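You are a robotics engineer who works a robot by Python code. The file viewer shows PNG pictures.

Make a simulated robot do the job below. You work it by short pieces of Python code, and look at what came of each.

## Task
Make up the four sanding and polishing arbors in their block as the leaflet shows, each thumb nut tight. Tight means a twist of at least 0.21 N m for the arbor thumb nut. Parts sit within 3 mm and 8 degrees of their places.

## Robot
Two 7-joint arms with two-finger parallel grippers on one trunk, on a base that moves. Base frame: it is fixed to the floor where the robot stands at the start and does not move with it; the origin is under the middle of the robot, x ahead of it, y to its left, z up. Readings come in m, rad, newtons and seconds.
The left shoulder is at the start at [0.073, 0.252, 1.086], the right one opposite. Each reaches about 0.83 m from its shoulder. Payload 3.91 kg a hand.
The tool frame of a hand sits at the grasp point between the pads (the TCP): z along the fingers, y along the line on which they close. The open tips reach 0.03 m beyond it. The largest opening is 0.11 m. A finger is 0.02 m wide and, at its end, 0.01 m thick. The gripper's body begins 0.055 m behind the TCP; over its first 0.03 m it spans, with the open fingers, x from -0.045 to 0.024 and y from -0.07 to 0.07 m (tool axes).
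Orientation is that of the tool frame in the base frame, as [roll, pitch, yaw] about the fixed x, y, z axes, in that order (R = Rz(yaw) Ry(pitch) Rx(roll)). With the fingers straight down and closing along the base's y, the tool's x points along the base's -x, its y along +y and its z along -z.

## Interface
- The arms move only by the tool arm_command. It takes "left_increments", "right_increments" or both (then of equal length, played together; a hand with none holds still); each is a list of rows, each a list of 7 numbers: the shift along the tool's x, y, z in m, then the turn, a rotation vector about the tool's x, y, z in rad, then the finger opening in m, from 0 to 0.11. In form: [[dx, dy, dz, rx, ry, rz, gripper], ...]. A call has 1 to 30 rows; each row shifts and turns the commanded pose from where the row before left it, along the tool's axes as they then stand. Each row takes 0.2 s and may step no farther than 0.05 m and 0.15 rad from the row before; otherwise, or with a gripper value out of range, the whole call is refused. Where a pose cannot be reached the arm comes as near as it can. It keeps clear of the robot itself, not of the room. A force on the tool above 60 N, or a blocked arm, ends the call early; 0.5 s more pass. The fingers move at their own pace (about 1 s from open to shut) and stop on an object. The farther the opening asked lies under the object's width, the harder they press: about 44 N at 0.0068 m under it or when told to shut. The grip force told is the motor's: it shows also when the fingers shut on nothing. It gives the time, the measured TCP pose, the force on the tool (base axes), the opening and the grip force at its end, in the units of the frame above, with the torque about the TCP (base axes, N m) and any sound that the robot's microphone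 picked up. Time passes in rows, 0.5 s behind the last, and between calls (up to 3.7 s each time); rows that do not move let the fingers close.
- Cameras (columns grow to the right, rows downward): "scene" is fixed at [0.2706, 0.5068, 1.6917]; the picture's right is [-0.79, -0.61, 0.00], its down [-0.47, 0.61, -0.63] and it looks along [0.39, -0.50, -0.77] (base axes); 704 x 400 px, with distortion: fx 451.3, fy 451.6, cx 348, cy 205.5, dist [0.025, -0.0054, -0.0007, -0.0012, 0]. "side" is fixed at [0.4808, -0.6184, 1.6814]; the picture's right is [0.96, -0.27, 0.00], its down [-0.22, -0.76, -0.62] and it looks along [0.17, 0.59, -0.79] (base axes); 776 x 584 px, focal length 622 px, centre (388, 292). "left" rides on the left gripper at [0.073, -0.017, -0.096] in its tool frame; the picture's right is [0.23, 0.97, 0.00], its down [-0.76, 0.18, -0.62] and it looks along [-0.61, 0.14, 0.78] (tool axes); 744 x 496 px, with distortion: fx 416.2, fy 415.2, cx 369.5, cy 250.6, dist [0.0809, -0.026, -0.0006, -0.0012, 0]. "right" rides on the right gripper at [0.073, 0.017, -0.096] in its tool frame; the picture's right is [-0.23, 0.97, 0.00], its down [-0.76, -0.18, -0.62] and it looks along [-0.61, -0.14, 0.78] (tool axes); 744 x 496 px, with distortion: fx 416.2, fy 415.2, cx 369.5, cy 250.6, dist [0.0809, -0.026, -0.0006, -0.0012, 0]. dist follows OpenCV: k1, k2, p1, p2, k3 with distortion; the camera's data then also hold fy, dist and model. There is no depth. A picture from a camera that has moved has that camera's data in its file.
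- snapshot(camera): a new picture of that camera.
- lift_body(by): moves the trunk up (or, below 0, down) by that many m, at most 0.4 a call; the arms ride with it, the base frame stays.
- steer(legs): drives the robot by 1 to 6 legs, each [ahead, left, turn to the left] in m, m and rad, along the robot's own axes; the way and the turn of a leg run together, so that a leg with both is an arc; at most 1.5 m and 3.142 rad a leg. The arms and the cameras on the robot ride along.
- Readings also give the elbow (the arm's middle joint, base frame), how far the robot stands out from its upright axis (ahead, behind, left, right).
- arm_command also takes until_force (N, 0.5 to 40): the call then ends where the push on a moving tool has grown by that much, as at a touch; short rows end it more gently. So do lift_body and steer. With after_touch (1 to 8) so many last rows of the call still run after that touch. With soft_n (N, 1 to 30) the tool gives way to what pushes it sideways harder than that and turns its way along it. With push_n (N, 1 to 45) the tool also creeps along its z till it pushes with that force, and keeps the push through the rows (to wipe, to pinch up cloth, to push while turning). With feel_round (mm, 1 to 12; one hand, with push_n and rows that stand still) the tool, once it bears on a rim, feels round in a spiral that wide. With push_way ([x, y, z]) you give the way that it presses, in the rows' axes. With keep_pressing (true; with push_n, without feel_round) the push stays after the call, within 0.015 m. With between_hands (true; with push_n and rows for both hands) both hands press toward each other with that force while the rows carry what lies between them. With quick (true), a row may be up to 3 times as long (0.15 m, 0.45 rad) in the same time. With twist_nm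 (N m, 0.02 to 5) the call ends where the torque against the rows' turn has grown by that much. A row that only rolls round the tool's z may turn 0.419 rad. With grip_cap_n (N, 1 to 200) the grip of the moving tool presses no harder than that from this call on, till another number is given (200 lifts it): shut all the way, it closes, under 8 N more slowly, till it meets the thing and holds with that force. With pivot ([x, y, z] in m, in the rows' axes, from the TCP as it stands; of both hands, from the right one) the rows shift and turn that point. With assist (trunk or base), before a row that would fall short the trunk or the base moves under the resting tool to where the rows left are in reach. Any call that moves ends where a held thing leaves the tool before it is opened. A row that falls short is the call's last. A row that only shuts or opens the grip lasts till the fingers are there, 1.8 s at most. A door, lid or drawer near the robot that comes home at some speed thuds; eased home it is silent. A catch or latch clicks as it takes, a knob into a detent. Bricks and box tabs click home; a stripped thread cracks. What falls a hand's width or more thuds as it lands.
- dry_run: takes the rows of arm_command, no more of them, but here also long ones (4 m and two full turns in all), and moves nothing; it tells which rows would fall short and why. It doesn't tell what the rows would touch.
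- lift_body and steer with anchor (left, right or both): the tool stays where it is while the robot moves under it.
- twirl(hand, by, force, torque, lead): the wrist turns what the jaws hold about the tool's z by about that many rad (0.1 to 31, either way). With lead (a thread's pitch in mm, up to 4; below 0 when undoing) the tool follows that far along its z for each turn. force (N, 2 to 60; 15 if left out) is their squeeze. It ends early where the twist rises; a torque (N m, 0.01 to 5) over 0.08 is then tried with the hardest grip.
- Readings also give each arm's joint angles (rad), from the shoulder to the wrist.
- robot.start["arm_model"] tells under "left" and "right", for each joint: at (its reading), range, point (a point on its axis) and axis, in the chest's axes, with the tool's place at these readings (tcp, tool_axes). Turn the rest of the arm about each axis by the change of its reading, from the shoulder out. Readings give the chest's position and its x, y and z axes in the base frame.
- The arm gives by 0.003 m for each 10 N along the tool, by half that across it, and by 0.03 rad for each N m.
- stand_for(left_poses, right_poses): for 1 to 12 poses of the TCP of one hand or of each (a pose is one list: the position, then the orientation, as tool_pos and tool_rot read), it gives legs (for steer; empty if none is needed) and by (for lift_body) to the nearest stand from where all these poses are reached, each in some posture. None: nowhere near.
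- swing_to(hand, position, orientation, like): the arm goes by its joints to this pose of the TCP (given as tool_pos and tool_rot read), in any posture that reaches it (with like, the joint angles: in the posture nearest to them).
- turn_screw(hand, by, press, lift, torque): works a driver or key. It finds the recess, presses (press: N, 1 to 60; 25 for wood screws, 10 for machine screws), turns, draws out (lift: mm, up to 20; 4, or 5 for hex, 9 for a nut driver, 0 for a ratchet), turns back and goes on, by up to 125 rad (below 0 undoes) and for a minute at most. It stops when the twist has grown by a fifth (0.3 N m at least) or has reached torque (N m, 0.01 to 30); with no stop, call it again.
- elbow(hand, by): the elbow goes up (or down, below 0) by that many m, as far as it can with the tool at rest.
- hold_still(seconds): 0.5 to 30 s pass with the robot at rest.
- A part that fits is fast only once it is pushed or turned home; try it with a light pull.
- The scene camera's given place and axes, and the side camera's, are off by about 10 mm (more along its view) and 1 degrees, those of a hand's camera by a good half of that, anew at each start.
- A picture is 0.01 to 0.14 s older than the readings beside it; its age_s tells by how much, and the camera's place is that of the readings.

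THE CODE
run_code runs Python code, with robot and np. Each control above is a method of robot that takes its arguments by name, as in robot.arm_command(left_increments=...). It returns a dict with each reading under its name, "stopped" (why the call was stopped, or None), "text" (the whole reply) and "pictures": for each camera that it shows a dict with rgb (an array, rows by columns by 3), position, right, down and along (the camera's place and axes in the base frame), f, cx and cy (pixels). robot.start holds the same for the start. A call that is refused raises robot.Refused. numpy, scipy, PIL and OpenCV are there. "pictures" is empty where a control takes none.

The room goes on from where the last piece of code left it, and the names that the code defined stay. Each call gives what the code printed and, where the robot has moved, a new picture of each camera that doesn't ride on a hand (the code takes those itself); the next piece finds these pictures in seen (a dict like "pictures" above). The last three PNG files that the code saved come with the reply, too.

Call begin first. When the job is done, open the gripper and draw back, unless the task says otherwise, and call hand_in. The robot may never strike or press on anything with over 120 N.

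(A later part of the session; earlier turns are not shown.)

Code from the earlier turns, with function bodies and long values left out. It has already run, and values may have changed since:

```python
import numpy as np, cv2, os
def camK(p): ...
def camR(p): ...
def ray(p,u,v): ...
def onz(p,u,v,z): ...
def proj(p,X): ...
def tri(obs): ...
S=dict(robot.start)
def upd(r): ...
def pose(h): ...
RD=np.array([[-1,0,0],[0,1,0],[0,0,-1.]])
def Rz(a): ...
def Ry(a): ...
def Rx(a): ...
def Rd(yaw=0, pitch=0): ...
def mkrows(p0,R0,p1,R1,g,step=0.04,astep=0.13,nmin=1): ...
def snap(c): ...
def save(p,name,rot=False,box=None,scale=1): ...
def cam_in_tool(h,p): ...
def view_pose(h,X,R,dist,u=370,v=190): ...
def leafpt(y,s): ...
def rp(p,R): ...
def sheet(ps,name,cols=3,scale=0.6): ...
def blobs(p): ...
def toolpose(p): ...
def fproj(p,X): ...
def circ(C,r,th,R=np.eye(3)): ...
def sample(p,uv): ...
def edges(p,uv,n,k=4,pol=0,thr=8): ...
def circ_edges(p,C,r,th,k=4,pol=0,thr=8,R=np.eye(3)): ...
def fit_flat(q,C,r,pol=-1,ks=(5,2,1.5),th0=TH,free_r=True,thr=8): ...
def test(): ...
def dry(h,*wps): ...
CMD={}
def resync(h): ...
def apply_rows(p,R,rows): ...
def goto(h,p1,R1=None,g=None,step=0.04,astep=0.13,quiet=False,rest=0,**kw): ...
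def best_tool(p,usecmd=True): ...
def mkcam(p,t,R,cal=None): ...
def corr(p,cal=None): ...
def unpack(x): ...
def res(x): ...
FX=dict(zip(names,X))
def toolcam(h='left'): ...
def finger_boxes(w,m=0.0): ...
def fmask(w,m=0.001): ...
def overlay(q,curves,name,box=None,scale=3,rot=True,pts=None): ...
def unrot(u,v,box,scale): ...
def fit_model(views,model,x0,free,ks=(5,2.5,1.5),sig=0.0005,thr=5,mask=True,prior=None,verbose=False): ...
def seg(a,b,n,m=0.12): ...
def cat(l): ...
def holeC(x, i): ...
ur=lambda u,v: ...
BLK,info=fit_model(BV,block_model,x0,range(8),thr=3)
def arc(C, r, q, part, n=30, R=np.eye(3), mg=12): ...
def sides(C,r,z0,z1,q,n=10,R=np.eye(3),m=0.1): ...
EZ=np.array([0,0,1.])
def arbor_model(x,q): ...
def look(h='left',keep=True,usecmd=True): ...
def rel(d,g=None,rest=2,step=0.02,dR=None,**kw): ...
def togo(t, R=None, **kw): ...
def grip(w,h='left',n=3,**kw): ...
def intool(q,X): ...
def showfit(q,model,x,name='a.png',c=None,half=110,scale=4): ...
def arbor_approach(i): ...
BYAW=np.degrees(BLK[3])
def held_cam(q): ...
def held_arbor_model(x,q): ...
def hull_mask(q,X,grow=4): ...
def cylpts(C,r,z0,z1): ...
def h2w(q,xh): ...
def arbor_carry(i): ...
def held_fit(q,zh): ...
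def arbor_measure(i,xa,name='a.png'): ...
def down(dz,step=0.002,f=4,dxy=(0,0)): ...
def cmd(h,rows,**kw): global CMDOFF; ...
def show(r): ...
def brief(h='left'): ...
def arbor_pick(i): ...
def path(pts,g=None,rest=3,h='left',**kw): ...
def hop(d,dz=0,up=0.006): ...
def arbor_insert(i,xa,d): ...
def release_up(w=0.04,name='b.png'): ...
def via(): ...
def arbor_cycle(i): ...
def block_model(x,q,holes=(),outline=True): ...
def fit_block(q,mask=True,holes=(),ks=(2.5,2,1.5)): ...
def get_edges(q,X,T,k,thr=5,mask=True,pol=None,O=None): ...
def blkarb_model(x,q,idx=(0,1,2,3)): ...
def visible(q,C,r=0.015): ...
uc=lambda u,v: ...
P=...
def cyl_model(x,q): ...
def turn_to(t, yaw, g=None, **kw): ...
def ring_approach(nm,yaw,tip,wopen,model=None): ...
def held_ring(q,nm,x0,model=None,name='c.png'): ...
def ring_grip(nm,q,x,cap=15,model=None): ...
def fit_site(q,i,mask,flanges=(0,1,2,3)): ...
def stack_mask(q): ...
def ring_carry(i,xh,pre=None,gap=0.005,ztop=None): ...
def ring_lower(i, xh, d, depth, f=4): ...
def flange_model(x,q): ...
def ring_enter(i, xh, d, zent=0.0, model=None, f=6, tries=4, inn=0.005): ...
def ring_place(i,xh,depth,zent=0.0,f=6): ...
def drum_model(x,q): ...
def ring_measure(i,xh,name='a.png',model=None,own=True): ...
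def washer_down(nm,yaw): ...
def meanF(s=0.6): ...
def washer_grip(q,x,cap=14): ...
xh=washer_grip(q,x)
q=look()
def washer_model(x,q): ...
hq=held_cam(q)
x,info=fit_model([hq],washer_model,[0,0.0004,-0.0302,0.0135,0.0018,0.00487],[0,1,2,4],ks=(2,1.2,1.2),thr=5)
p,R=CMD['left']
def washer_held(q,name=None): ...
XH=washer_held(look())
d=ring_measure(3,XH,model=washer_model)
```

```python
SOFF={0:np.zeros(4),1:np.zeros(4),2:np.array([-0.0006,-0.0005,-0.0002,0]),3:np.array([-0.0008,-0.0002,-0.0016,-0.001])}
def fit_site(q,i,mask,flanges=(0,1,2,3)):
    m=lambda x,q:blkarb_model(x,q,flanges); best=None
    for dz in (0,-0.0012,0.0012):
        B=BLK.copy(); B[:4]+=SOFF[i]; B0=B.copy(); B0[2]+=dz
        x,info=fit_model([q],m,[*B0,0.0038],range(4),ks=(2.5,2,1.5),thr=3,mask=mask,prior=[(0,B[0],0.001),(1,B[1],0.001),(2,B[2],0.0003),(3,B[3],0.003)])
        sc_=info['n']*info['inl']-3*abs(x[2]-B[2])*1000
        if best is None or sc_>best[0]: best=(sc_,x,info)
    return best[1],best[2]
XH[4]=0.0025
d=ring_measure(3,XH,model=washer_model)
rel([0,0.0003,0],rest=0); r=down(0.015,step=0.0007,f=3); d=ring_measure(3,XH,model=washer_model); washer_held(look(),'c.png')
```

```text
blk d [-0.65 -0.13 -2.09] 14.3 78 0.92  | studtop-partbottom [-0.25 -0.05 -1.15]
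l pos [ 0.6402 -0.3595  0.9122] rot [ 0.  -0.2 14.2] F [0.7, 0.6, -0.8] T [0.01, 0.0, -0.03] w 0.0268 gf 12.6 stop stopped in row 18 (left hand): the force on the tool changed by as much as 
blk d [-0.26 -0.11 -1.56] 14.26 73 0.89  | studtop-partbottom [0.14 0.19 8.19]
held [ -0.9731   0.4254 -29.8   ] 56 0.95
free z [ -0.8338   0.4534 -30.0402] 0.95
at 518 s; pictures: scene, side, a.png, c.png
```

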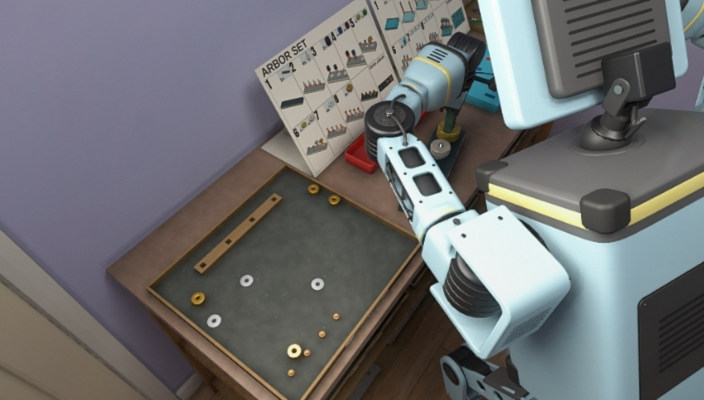

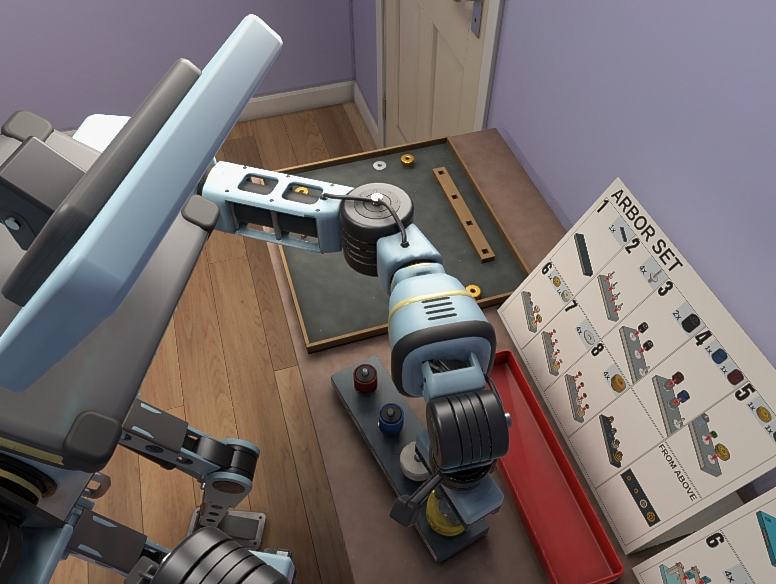

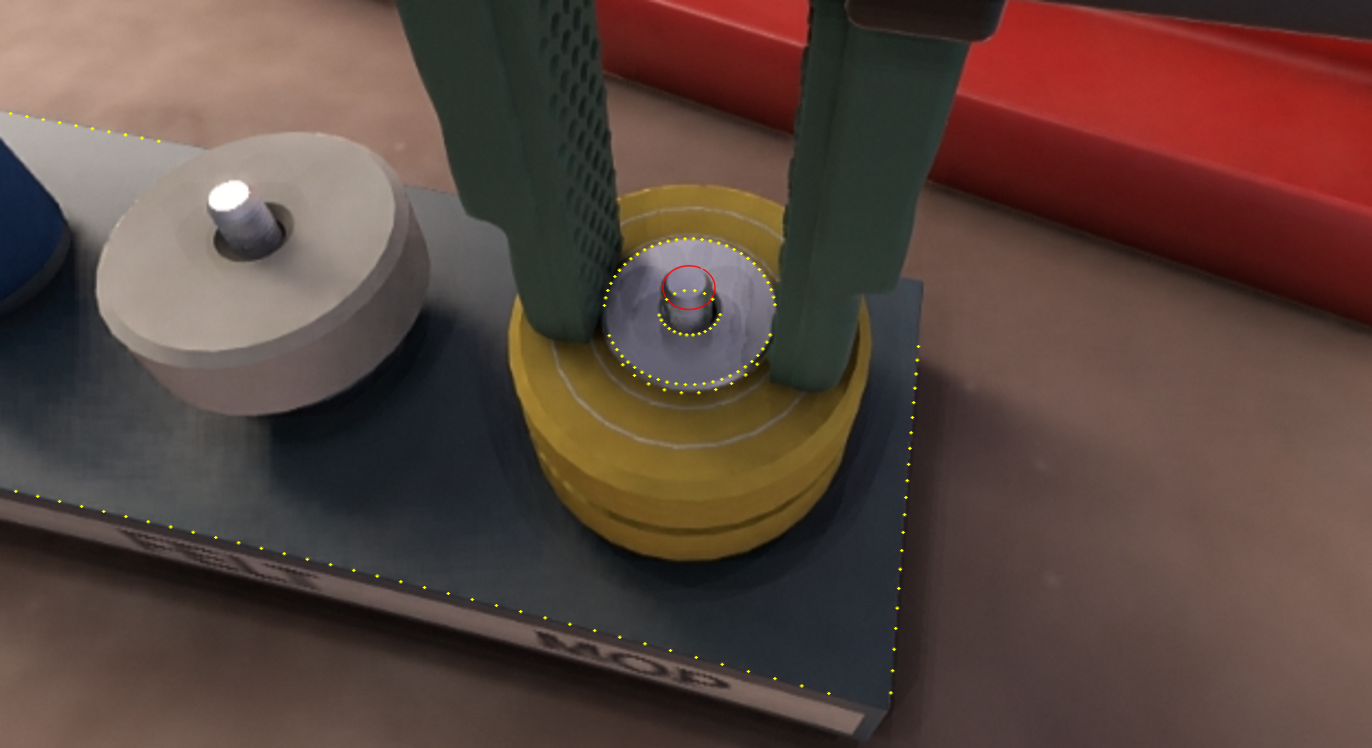

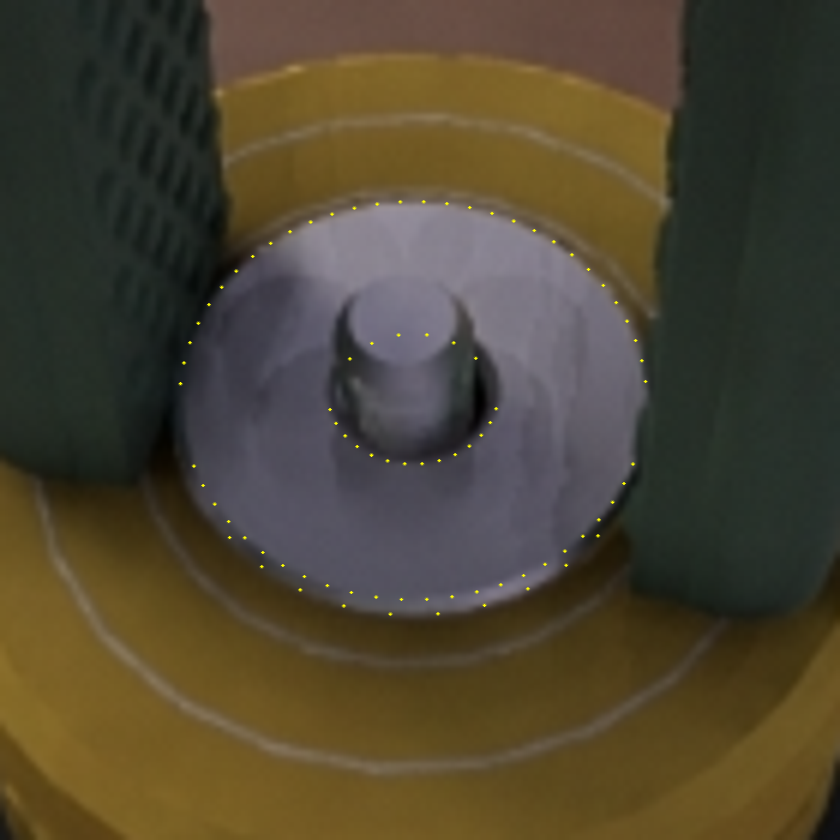

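```python
release_up(0.036); via()
for nm in ('w2','w3','w4'): P[nm]=np.array([*FX[nm][:2],0.8257,0.0135,0.0016,0.00487])
def washer_pick(nm,yaw):
    q,x,d=ring_approach(nm,yaw,0.0055,0.040,model=washer_model)
    rel([d[0]*0.7,d[1]*0.7,0],rest=0)
    r=down(0.008,step=0.0005,f=3)
    for k in range(6):
        F=meanF()
        if F[2]>1.2: break
        rel([0,0,-0.0005],rest=1)
    print('F',F,S['left_tool_pos'])
    grip(0.032,n=2); grip(0.0,grip_cap_n=14,n=7); brief()
    r=rel([0,0,0.015],step=0.003,rest=2); brief()
    assert 0.025<S['left_grip_width']<0.028
    xh=washer_held(look(),'c.png')
    p,R=CMD['left']; goto('left',[p[0],p[1],0.975],step=0.02,quiet=True)
    return xh
def washer_place(i,xh,pre=None):
    ring_carry(i,xh,pre=pre,gap=0.006)
    xh=washer_held(look()); xh[4]=0.002
    d=ring_measure(i,xh,model=washer_model,own=False)
    rel([d[0]*0.8,d[1]*0.8,d[2]+0.002],step=0.002,rest=3); d=ring_measure(i,xh,model=washer_model,own=False)
    q=look(); im1=showfit(held_cam(q),washer_model,xh,None,half=70,scale=5)
    assert np.linalg.norm(d[:2])<0.0012
    rel([d[0]*0.5,d[1]*0.5,0],rest=0); r=down(0.016,step=0.0007,f=3); d=ring_measure(i,xh,model=washer_model,own=False)
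    q=look(); im2=showfit(held_cam(q),washer_model,xh,None,half=70,scale=5); sheet([im1,im2],'c.png',2,1)
    return xh,d
XH=washer_pick('w2',BYAW); XH,d=washer_place(2,XH)
```

```text
w2 fit [632.2878 184.3254 826.545 ] rel [ -0.1814   0.6848 -43.3105] 74 0.92
l pos [0.6333 0.1841 0.8627] rot [ 0.  -0.1 14.2] F [-0.3, 0.6, 0.1] T [0.02, -0.02, 0.0] w 0.0398 gf 0.1 stop 
w2 fit [632.3168 183.7749 826.9629] rel [ -0.6464  -0.1794 -34.4995] 74 0.93
l pos [0.6333 0.1842 0.8548] rot [ 0.  -0.1 14.2] F [0.3, 0.0, -0.1] T [0.02, 0.02, -0.01] w 0.0398 gf 0.1 stop stopped in row 13 (left hand): the force on the tool changed by as much as 
F [-0.8 -0.1  2.2] [0.6333, 0.1842, 0.8548]
l pos [0.6331 0.1841 0.8548] rot [ 0.   0.  14.2] F [0.1, 0.0, 3.2] T [0.06, 0.03, -0.04] w 0.0266 gf 12.6 stop 
l pos [0.6333 0.1845 0.8702] rot [ 0.  -0.1 14.2] F [0.1, -0.5, 0.2] T [-0.03, 0.04, 0.01] w 0.0266 gf 13.3 stop 
held [  0.0917   0.3884 -29.8   ] 57 0.98
free z [ -0.3139   0.299  -29.1357] 0.97
l pos [ 0.6197 -0.2851  0.9279] rot [-0.1 -0.1 14.2] F [-0.5, 0.1, -0.9] T [-0.02, 0.01, -0.02] w 0.0266 gf 13.0 stop 
held [  0.1459   0.4132 -29.8   ] 51 1.0
free z [  0.2892   0.4504 -30.051 ] 1.0
blk d [-0.39 -0.65 -0.29] 14.31 73 0.75  | studtop-partbottom [-0.3  -0.93 -6.1 ]
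blk d [-0.51 -0.39 -0.6 ] 14.25 72 0.78  | studtop-partbottom [-0.1   0.46 -2.69]
l pos [ 0.6202 -0.2856  0.9128] rot [-0.  -0.1 14.2] F [0.1, 0.2, 0.8] T [-0.05, -0.03, -0.01] w 0.0266 gf 13.1 stop stopped in row 21 (left hand): the force on the tool changed by as much as 
blk d [-0.46 -0.37 -0.18] 14.18 71 0.86  | studtop-partbottom [-0.04 -0.33  8.38]
at 553 s; pictures: scene, side, b.png, a.png, c.png
```

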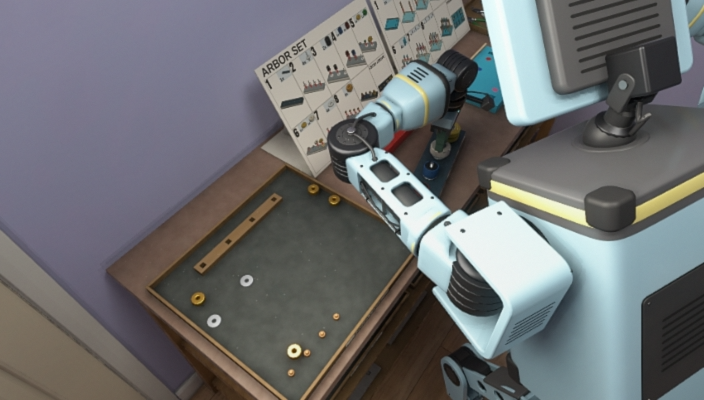

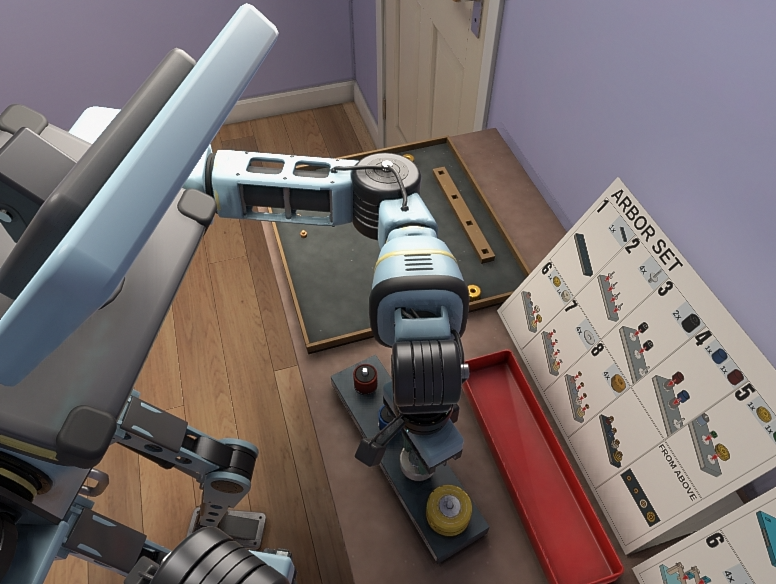

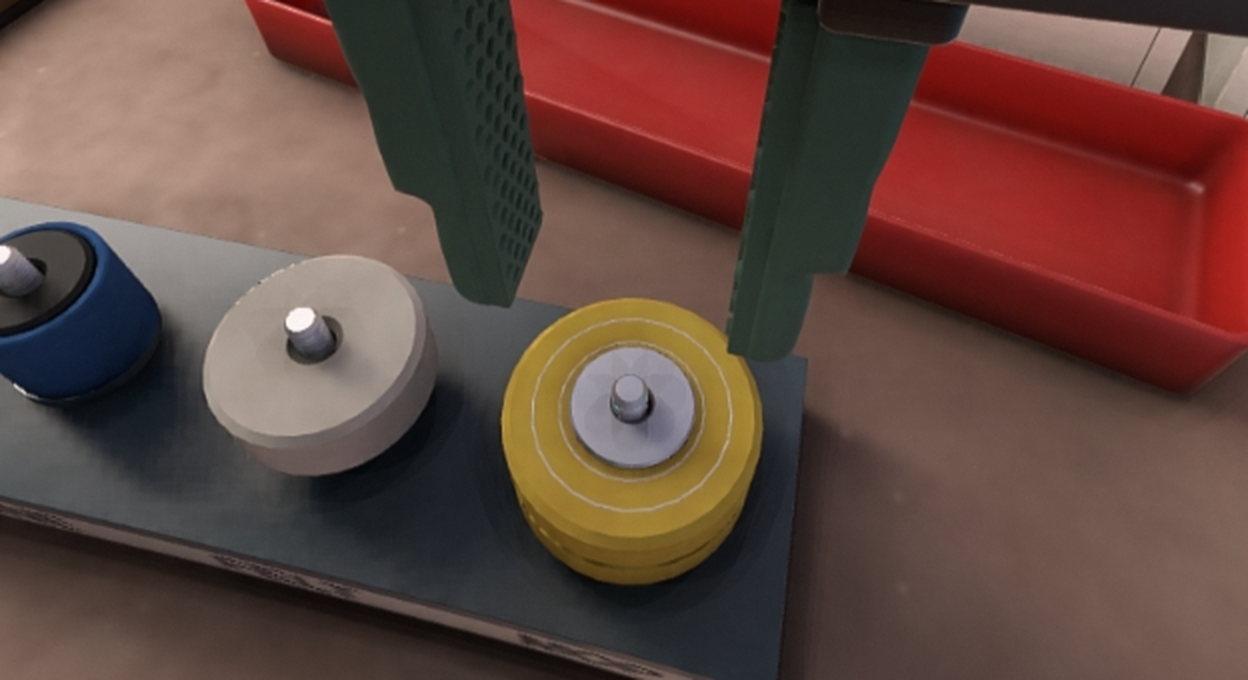

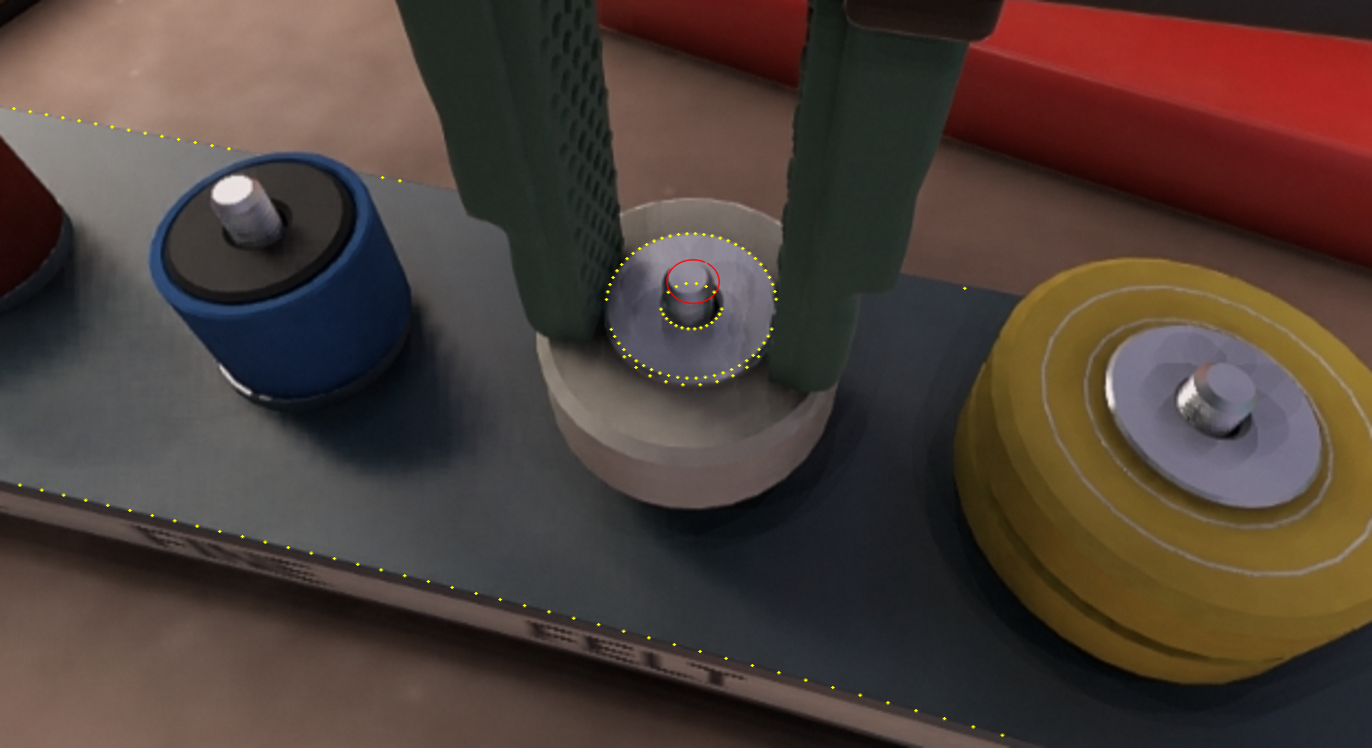

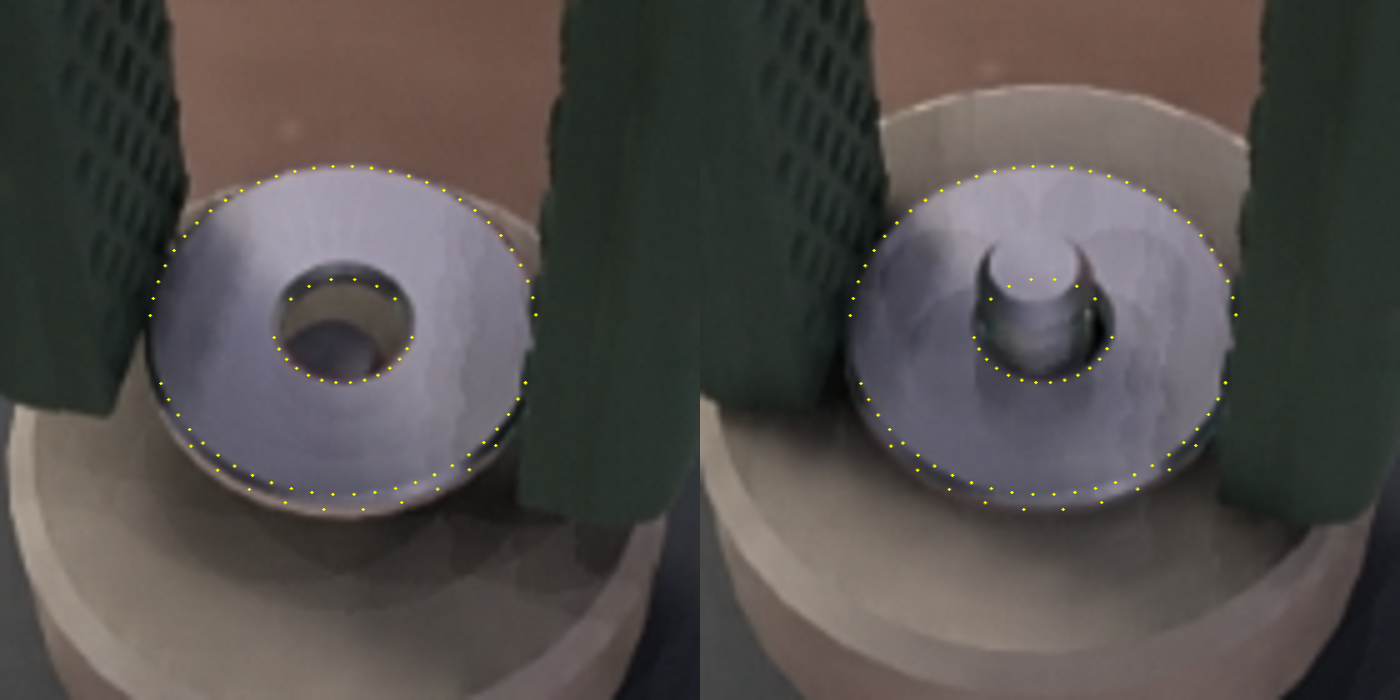

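```python
release_up(0.036); via()
XH=washer_pick('w3',BYAW); XH,d=washer_place(1,XH)
```

```text
w3 fit [759.7191 271.3692 825.8068] rel [  1.0398   0.9108 -44.8609] 59 0.95
l pos [0.7606 0.2722 0.8587] rot [-0.  -0.  14.3] F [-0.8, -0.6, -0.3] T [0.01, 0.03, 0.01] w 0.0395 gf 0.1 stop 
w3 fit [758.9851 271.5529 825.8376] rel [ -1.3442  -0.5202 -33.3357] 63 0.92
l pos [0.7601 0.2703 0.8551] rot [-0.  -0.  14.3] F [-0.3, 0.0, 0.5] T [0.0, -0.01, -0.04] w 0.0395 gf 0.1 stop stopped in row 10 (left hand): the force on the tool changed by as much as 
F [-1.8 -1.8  2.9] [0.7604, 0.2707, 0.855]
l pos [0.7604 0.2708 0.855 ] rot [-0.  -0.  14.4] F [1.3, 0.4, 2.7] T [-0.03, 0.02, -0.01] w 0.0273 gf 12.8 stop 
l pos [0.7593 0.2719 0.8703] rot [-0.  -0.  14.4] F [0.2, 0.1, -0.5] T [-0.01, 0.01, 0.0] w 0.0277 gf 12.7 stop 
held [ -1.0579   0.388  -29.8   ] 63 0.9
free z [ -1.0562   0.3833 -29.801 ] 0.88
l pos [ 0.6026 -0.2124  0.9272] rot [-0.   0.1 14.4] F [-0.2, 0.1, 0.0] T [0.03, -0.03, 0.01] w 0.0277 gf 12.0 stop 
held [ -1.0627   0.3552 -29.8   ] 52 0.96
free z [ -1.081    0.3573 -29.772 ] 0.96
blk d [-0.27 -0.79 -0.54] 14.4 63 0.94  | studtop-partbottom [-0.26 -0.43 -6.01]
blk d [-0.37 -0.93 -0.03] 14.38 61 0.87  | studtop-partbottom [-0.35 -0.54 -1.93]
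l pos [ 0.6027 -0.2127  0.9118] rot [-0.   0.1 14.4] F [0.8, -0.3, -1.9] T [0.04, -0.02, 0.01] w 0.0277 gf 13.5 stop stopped in row 20 (left hand): the force on the tool changed by as much as 
blk d [-0.62 -0.92 -0.01] 14.3 63 0.83  | studtop-partbottom [-0.1  -0.28  9.69]
at 586 s; pictures: scene, side, b.png, a.png, c.png
```

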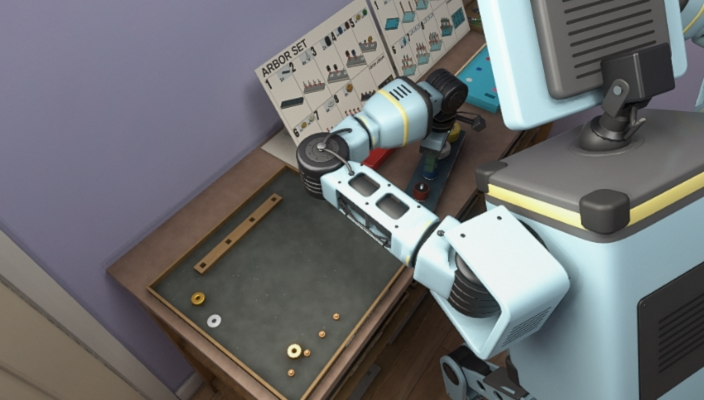

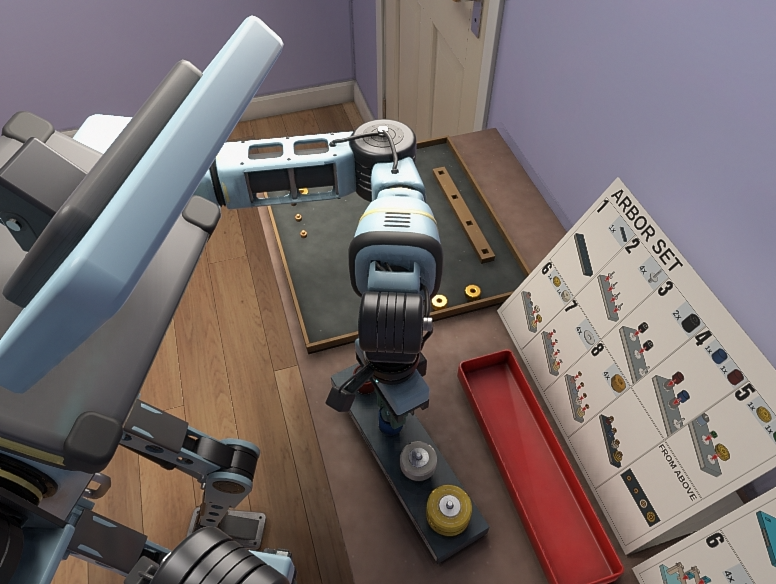

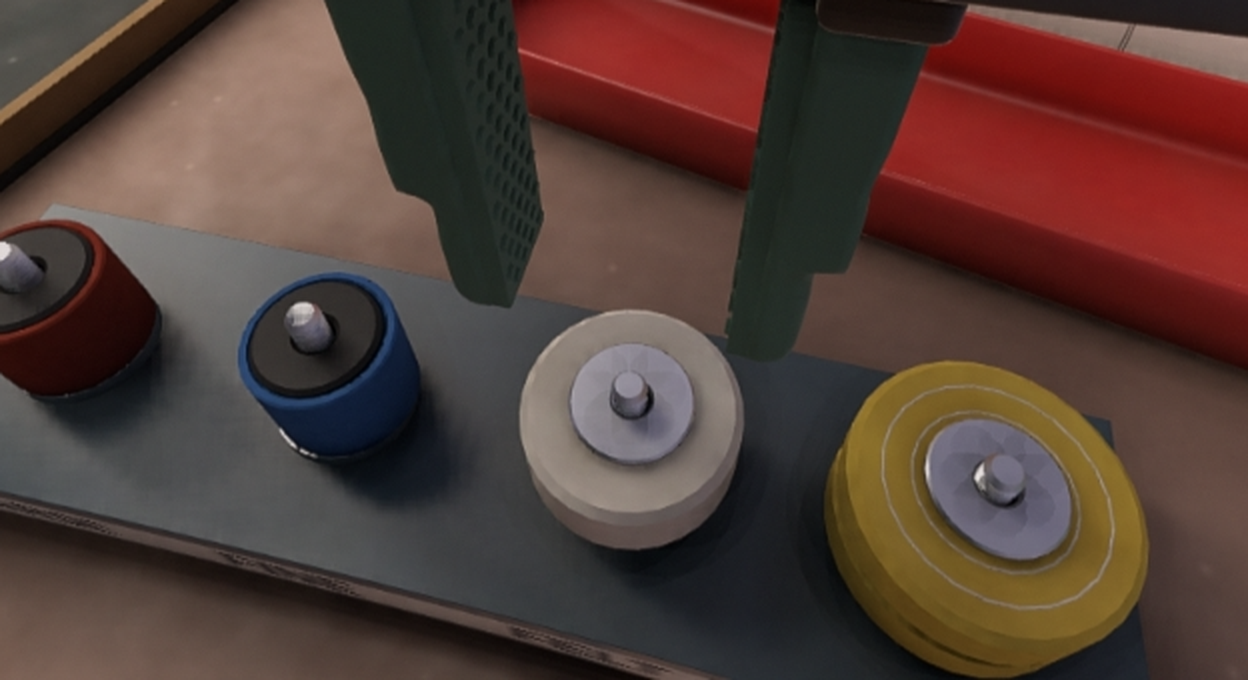

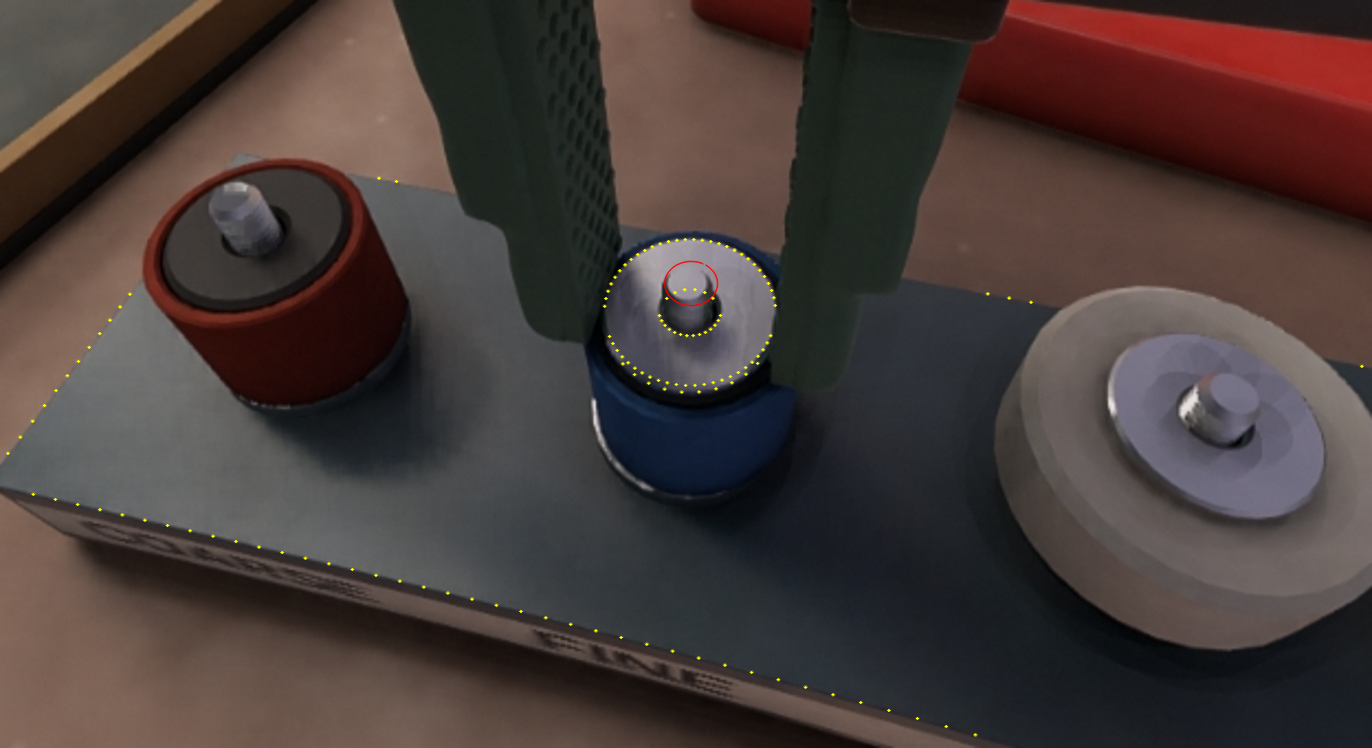

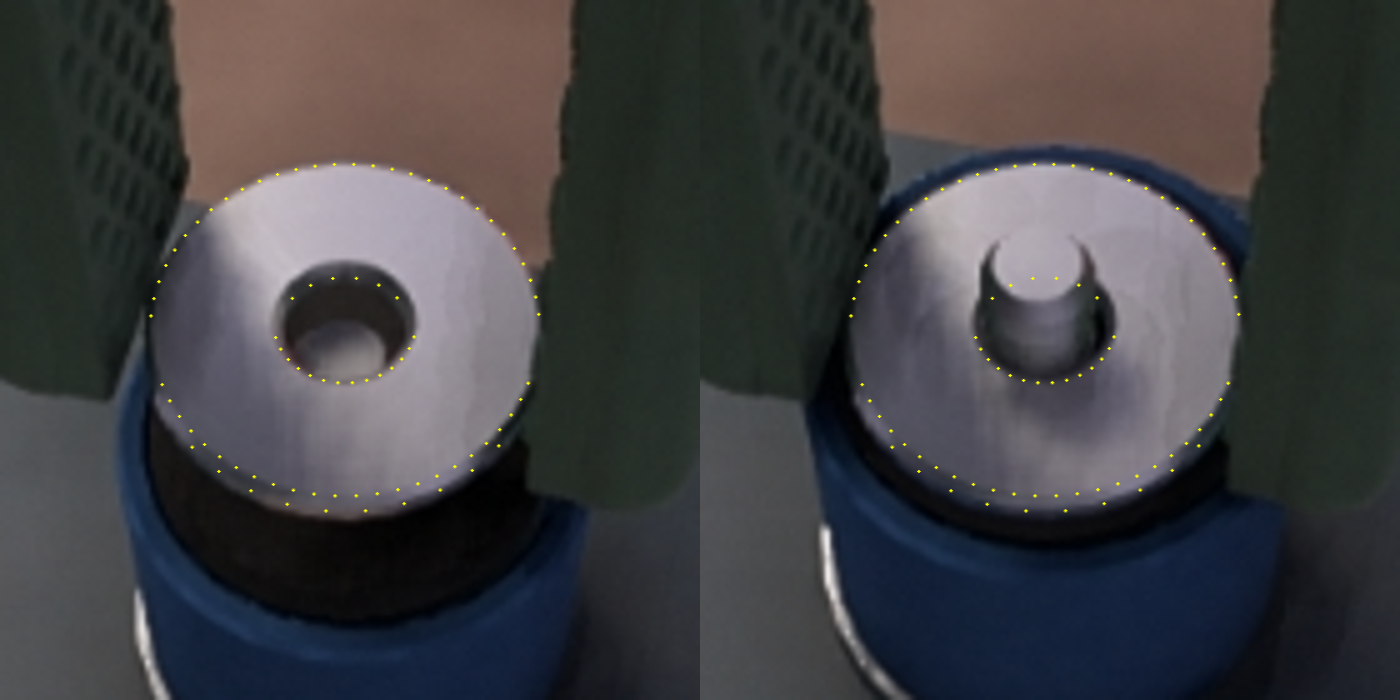

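```python
release_up(0.036); via()
goto('left',[0.70,0.25,0.98],Rd(50),quiet=True)
XH=washer_pick('w4',90); XH,d=washer_place(0,XH,pre=(0.70,0.22,40))
```

```text
w4 fit [743.6491 375.015  826.7936] rel [  0.3082  -0.3124 -43.4619] 73 0.93
l pos [0.7442 0.3744 0.8596] rot [ 0.2 -0.2 90. ] F [0.1, 0.0, -0.1] T [0.01, 0.01, 0.01] w 0.0401 gf 0.1 stop 
w4 fit [743.9445 374.7173 826.3516] rel [ -0.2457   0.1802 -33.9738] 71 0.97
l pos [0.7438 0.3756 0.8564] rot [ 0.1 -0.1 89.9] F [-1.0, 0.7, 0.0] T [0.04, -0.01, 0.01] w 0.0401 gf 0.1 stop stopped in row 12 (left hand): the force on the tool changed by as much as 
F [0.6 0.9 2.5] [0.7438, 0.3757, 0.8563]
l pos [0.7439 0.3756 0.8563] rot [ 0.1  0.1 89.9] F [0.2, 0.6, 2.7] T [0.0, 0.06, 0.0] w 0.0265 gf 12.5 stop 
l pos [0.7441 0.3742 0.871 ] rot [ 0.1  0.1 89.9] F [0.0, -0.4, 0.6] T [-0.02, 0.0, 0.04] w 0.0265 gf 12.6 stop 
held [  0.1348   0.3335 -29.8   ] 56 0.98
free z [ -0.1763   0.2747 -29.2833] 0.96
l pos [ 0.5816 -0.138   0.9264] rot [-0.1 -0.  14.3] F [0.2, -0.1, -1.0] T [-0.01, 0.01, -0.04] w 0.0265 gf 13.0 stop 
held [  0.1215   0.3929 -29.8   ] 53 1.0
free z [  0.103    0.3813 -29.7751] 1.0
blk d [ 0.35 -0.3   0.27] 14.47 54 0.93  | studtop-partbottom [ 0.52 -0.43 -4.87]
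blk d [0.2  0.23 0.18] 14.4 55 0.87  | studtop-partbottom [-0.14  0.37 -2.08]
l pos [ 0.584  -0.1386  0.913 ] rot [-0.  -0.1 14.4] F [0.3, 0.0, 0.5] T [0.03, 0.04, -0.03] w 0.0265 gf 12.3 stop stopped in row 19 (left hand): the force on the tool changed by as much as 
blk d [ 0.2  -0.26  1.46] 14.25 55 0.85  | studtop-partbottom [-0.08 -0.18 10.07]
at 623 s; pictures: scene, side, b.png, a.png, c.png
```

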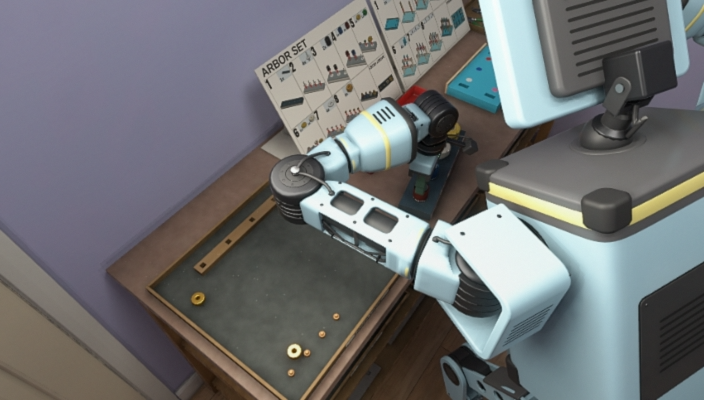

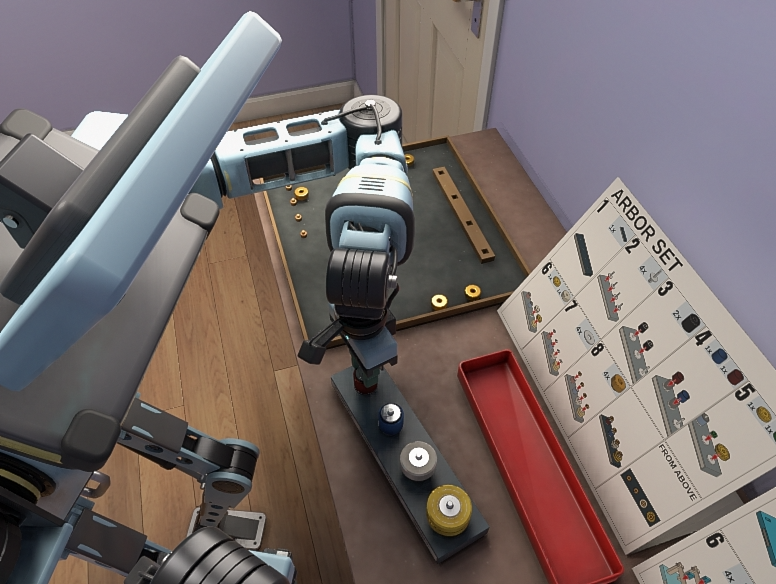

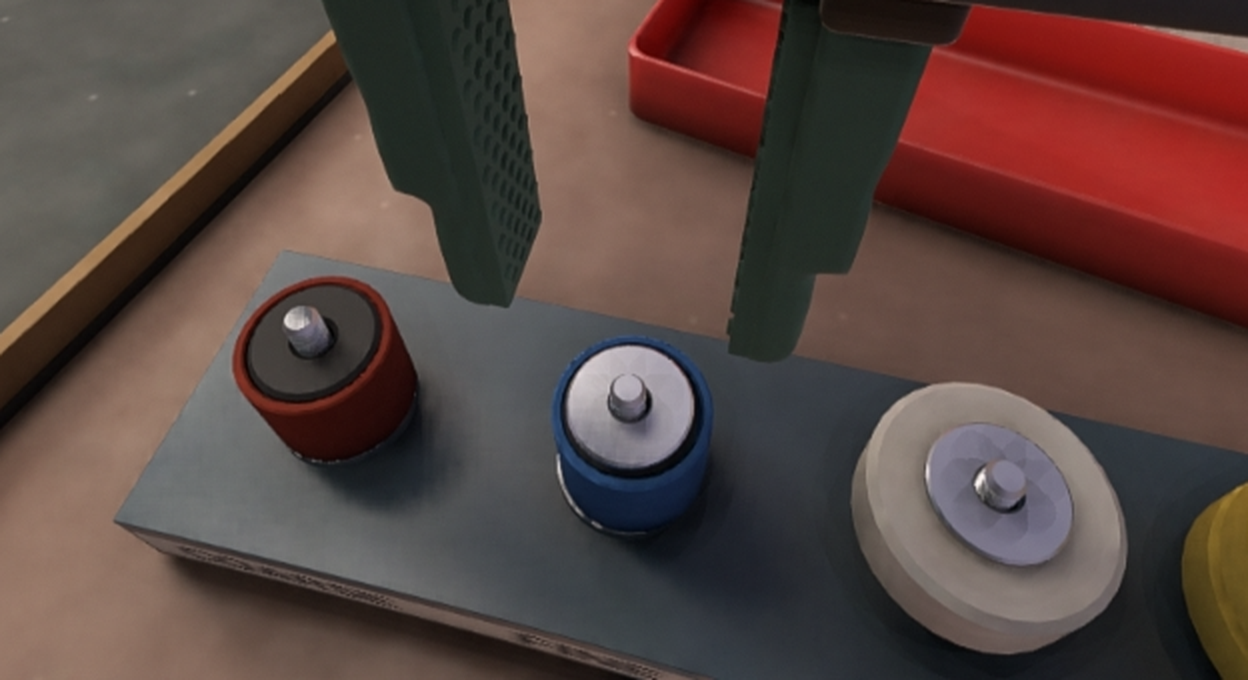

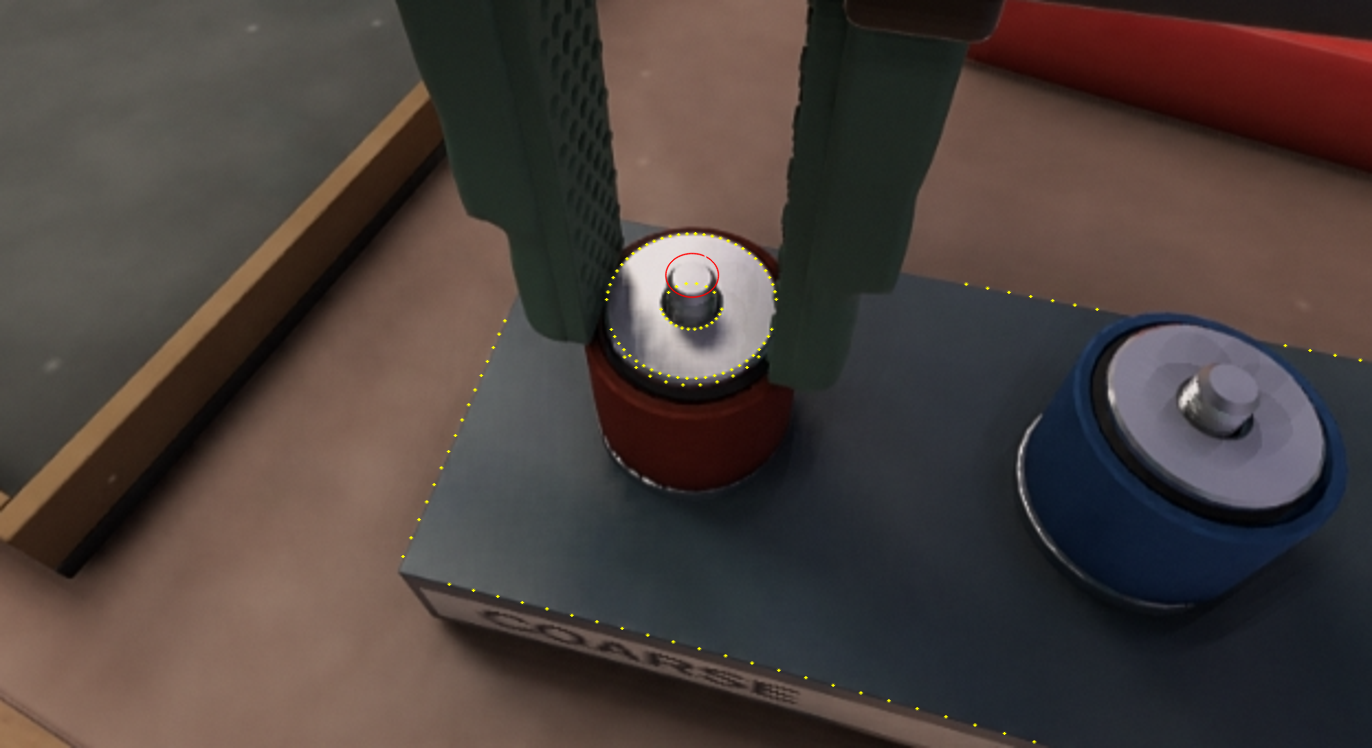

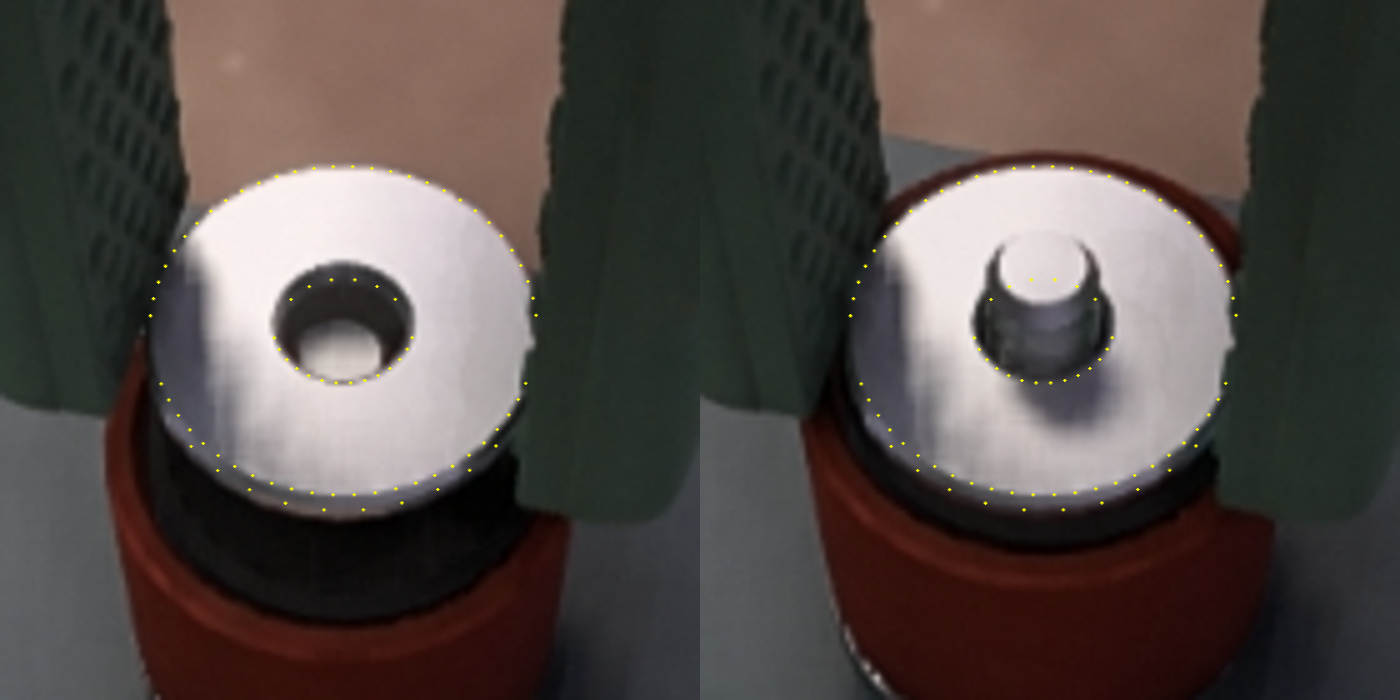

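```python
release_up(0.036); turn_to([0.72,0.06,0.97],-60,g=0.11)
NV=[]
for t,yaw,pit in [([0.775,0.035,0.885],-88,30),([0.775,-0.005,0.895],-88,0)]:
    d=dry('left',t,Rd(yaw,pit))
    if 'every row' not in d: print(t,yaw,d); continue
    goto('left',t,Rd(yaw,pit),rest=3,quiet=True); NV.append(look())
save(NV[0],'a.png',rot=True,box=(170,100,570,300),scale=3.5)
save(NV[1],'c.png',rot=True,box=(170,60,570,260),scale=3.5)
goto('left',[0.775,0.02,0.96],quiet=True)
```

```text
at 633 s; pictures: scene, side, b.png, a.png, c.png
```

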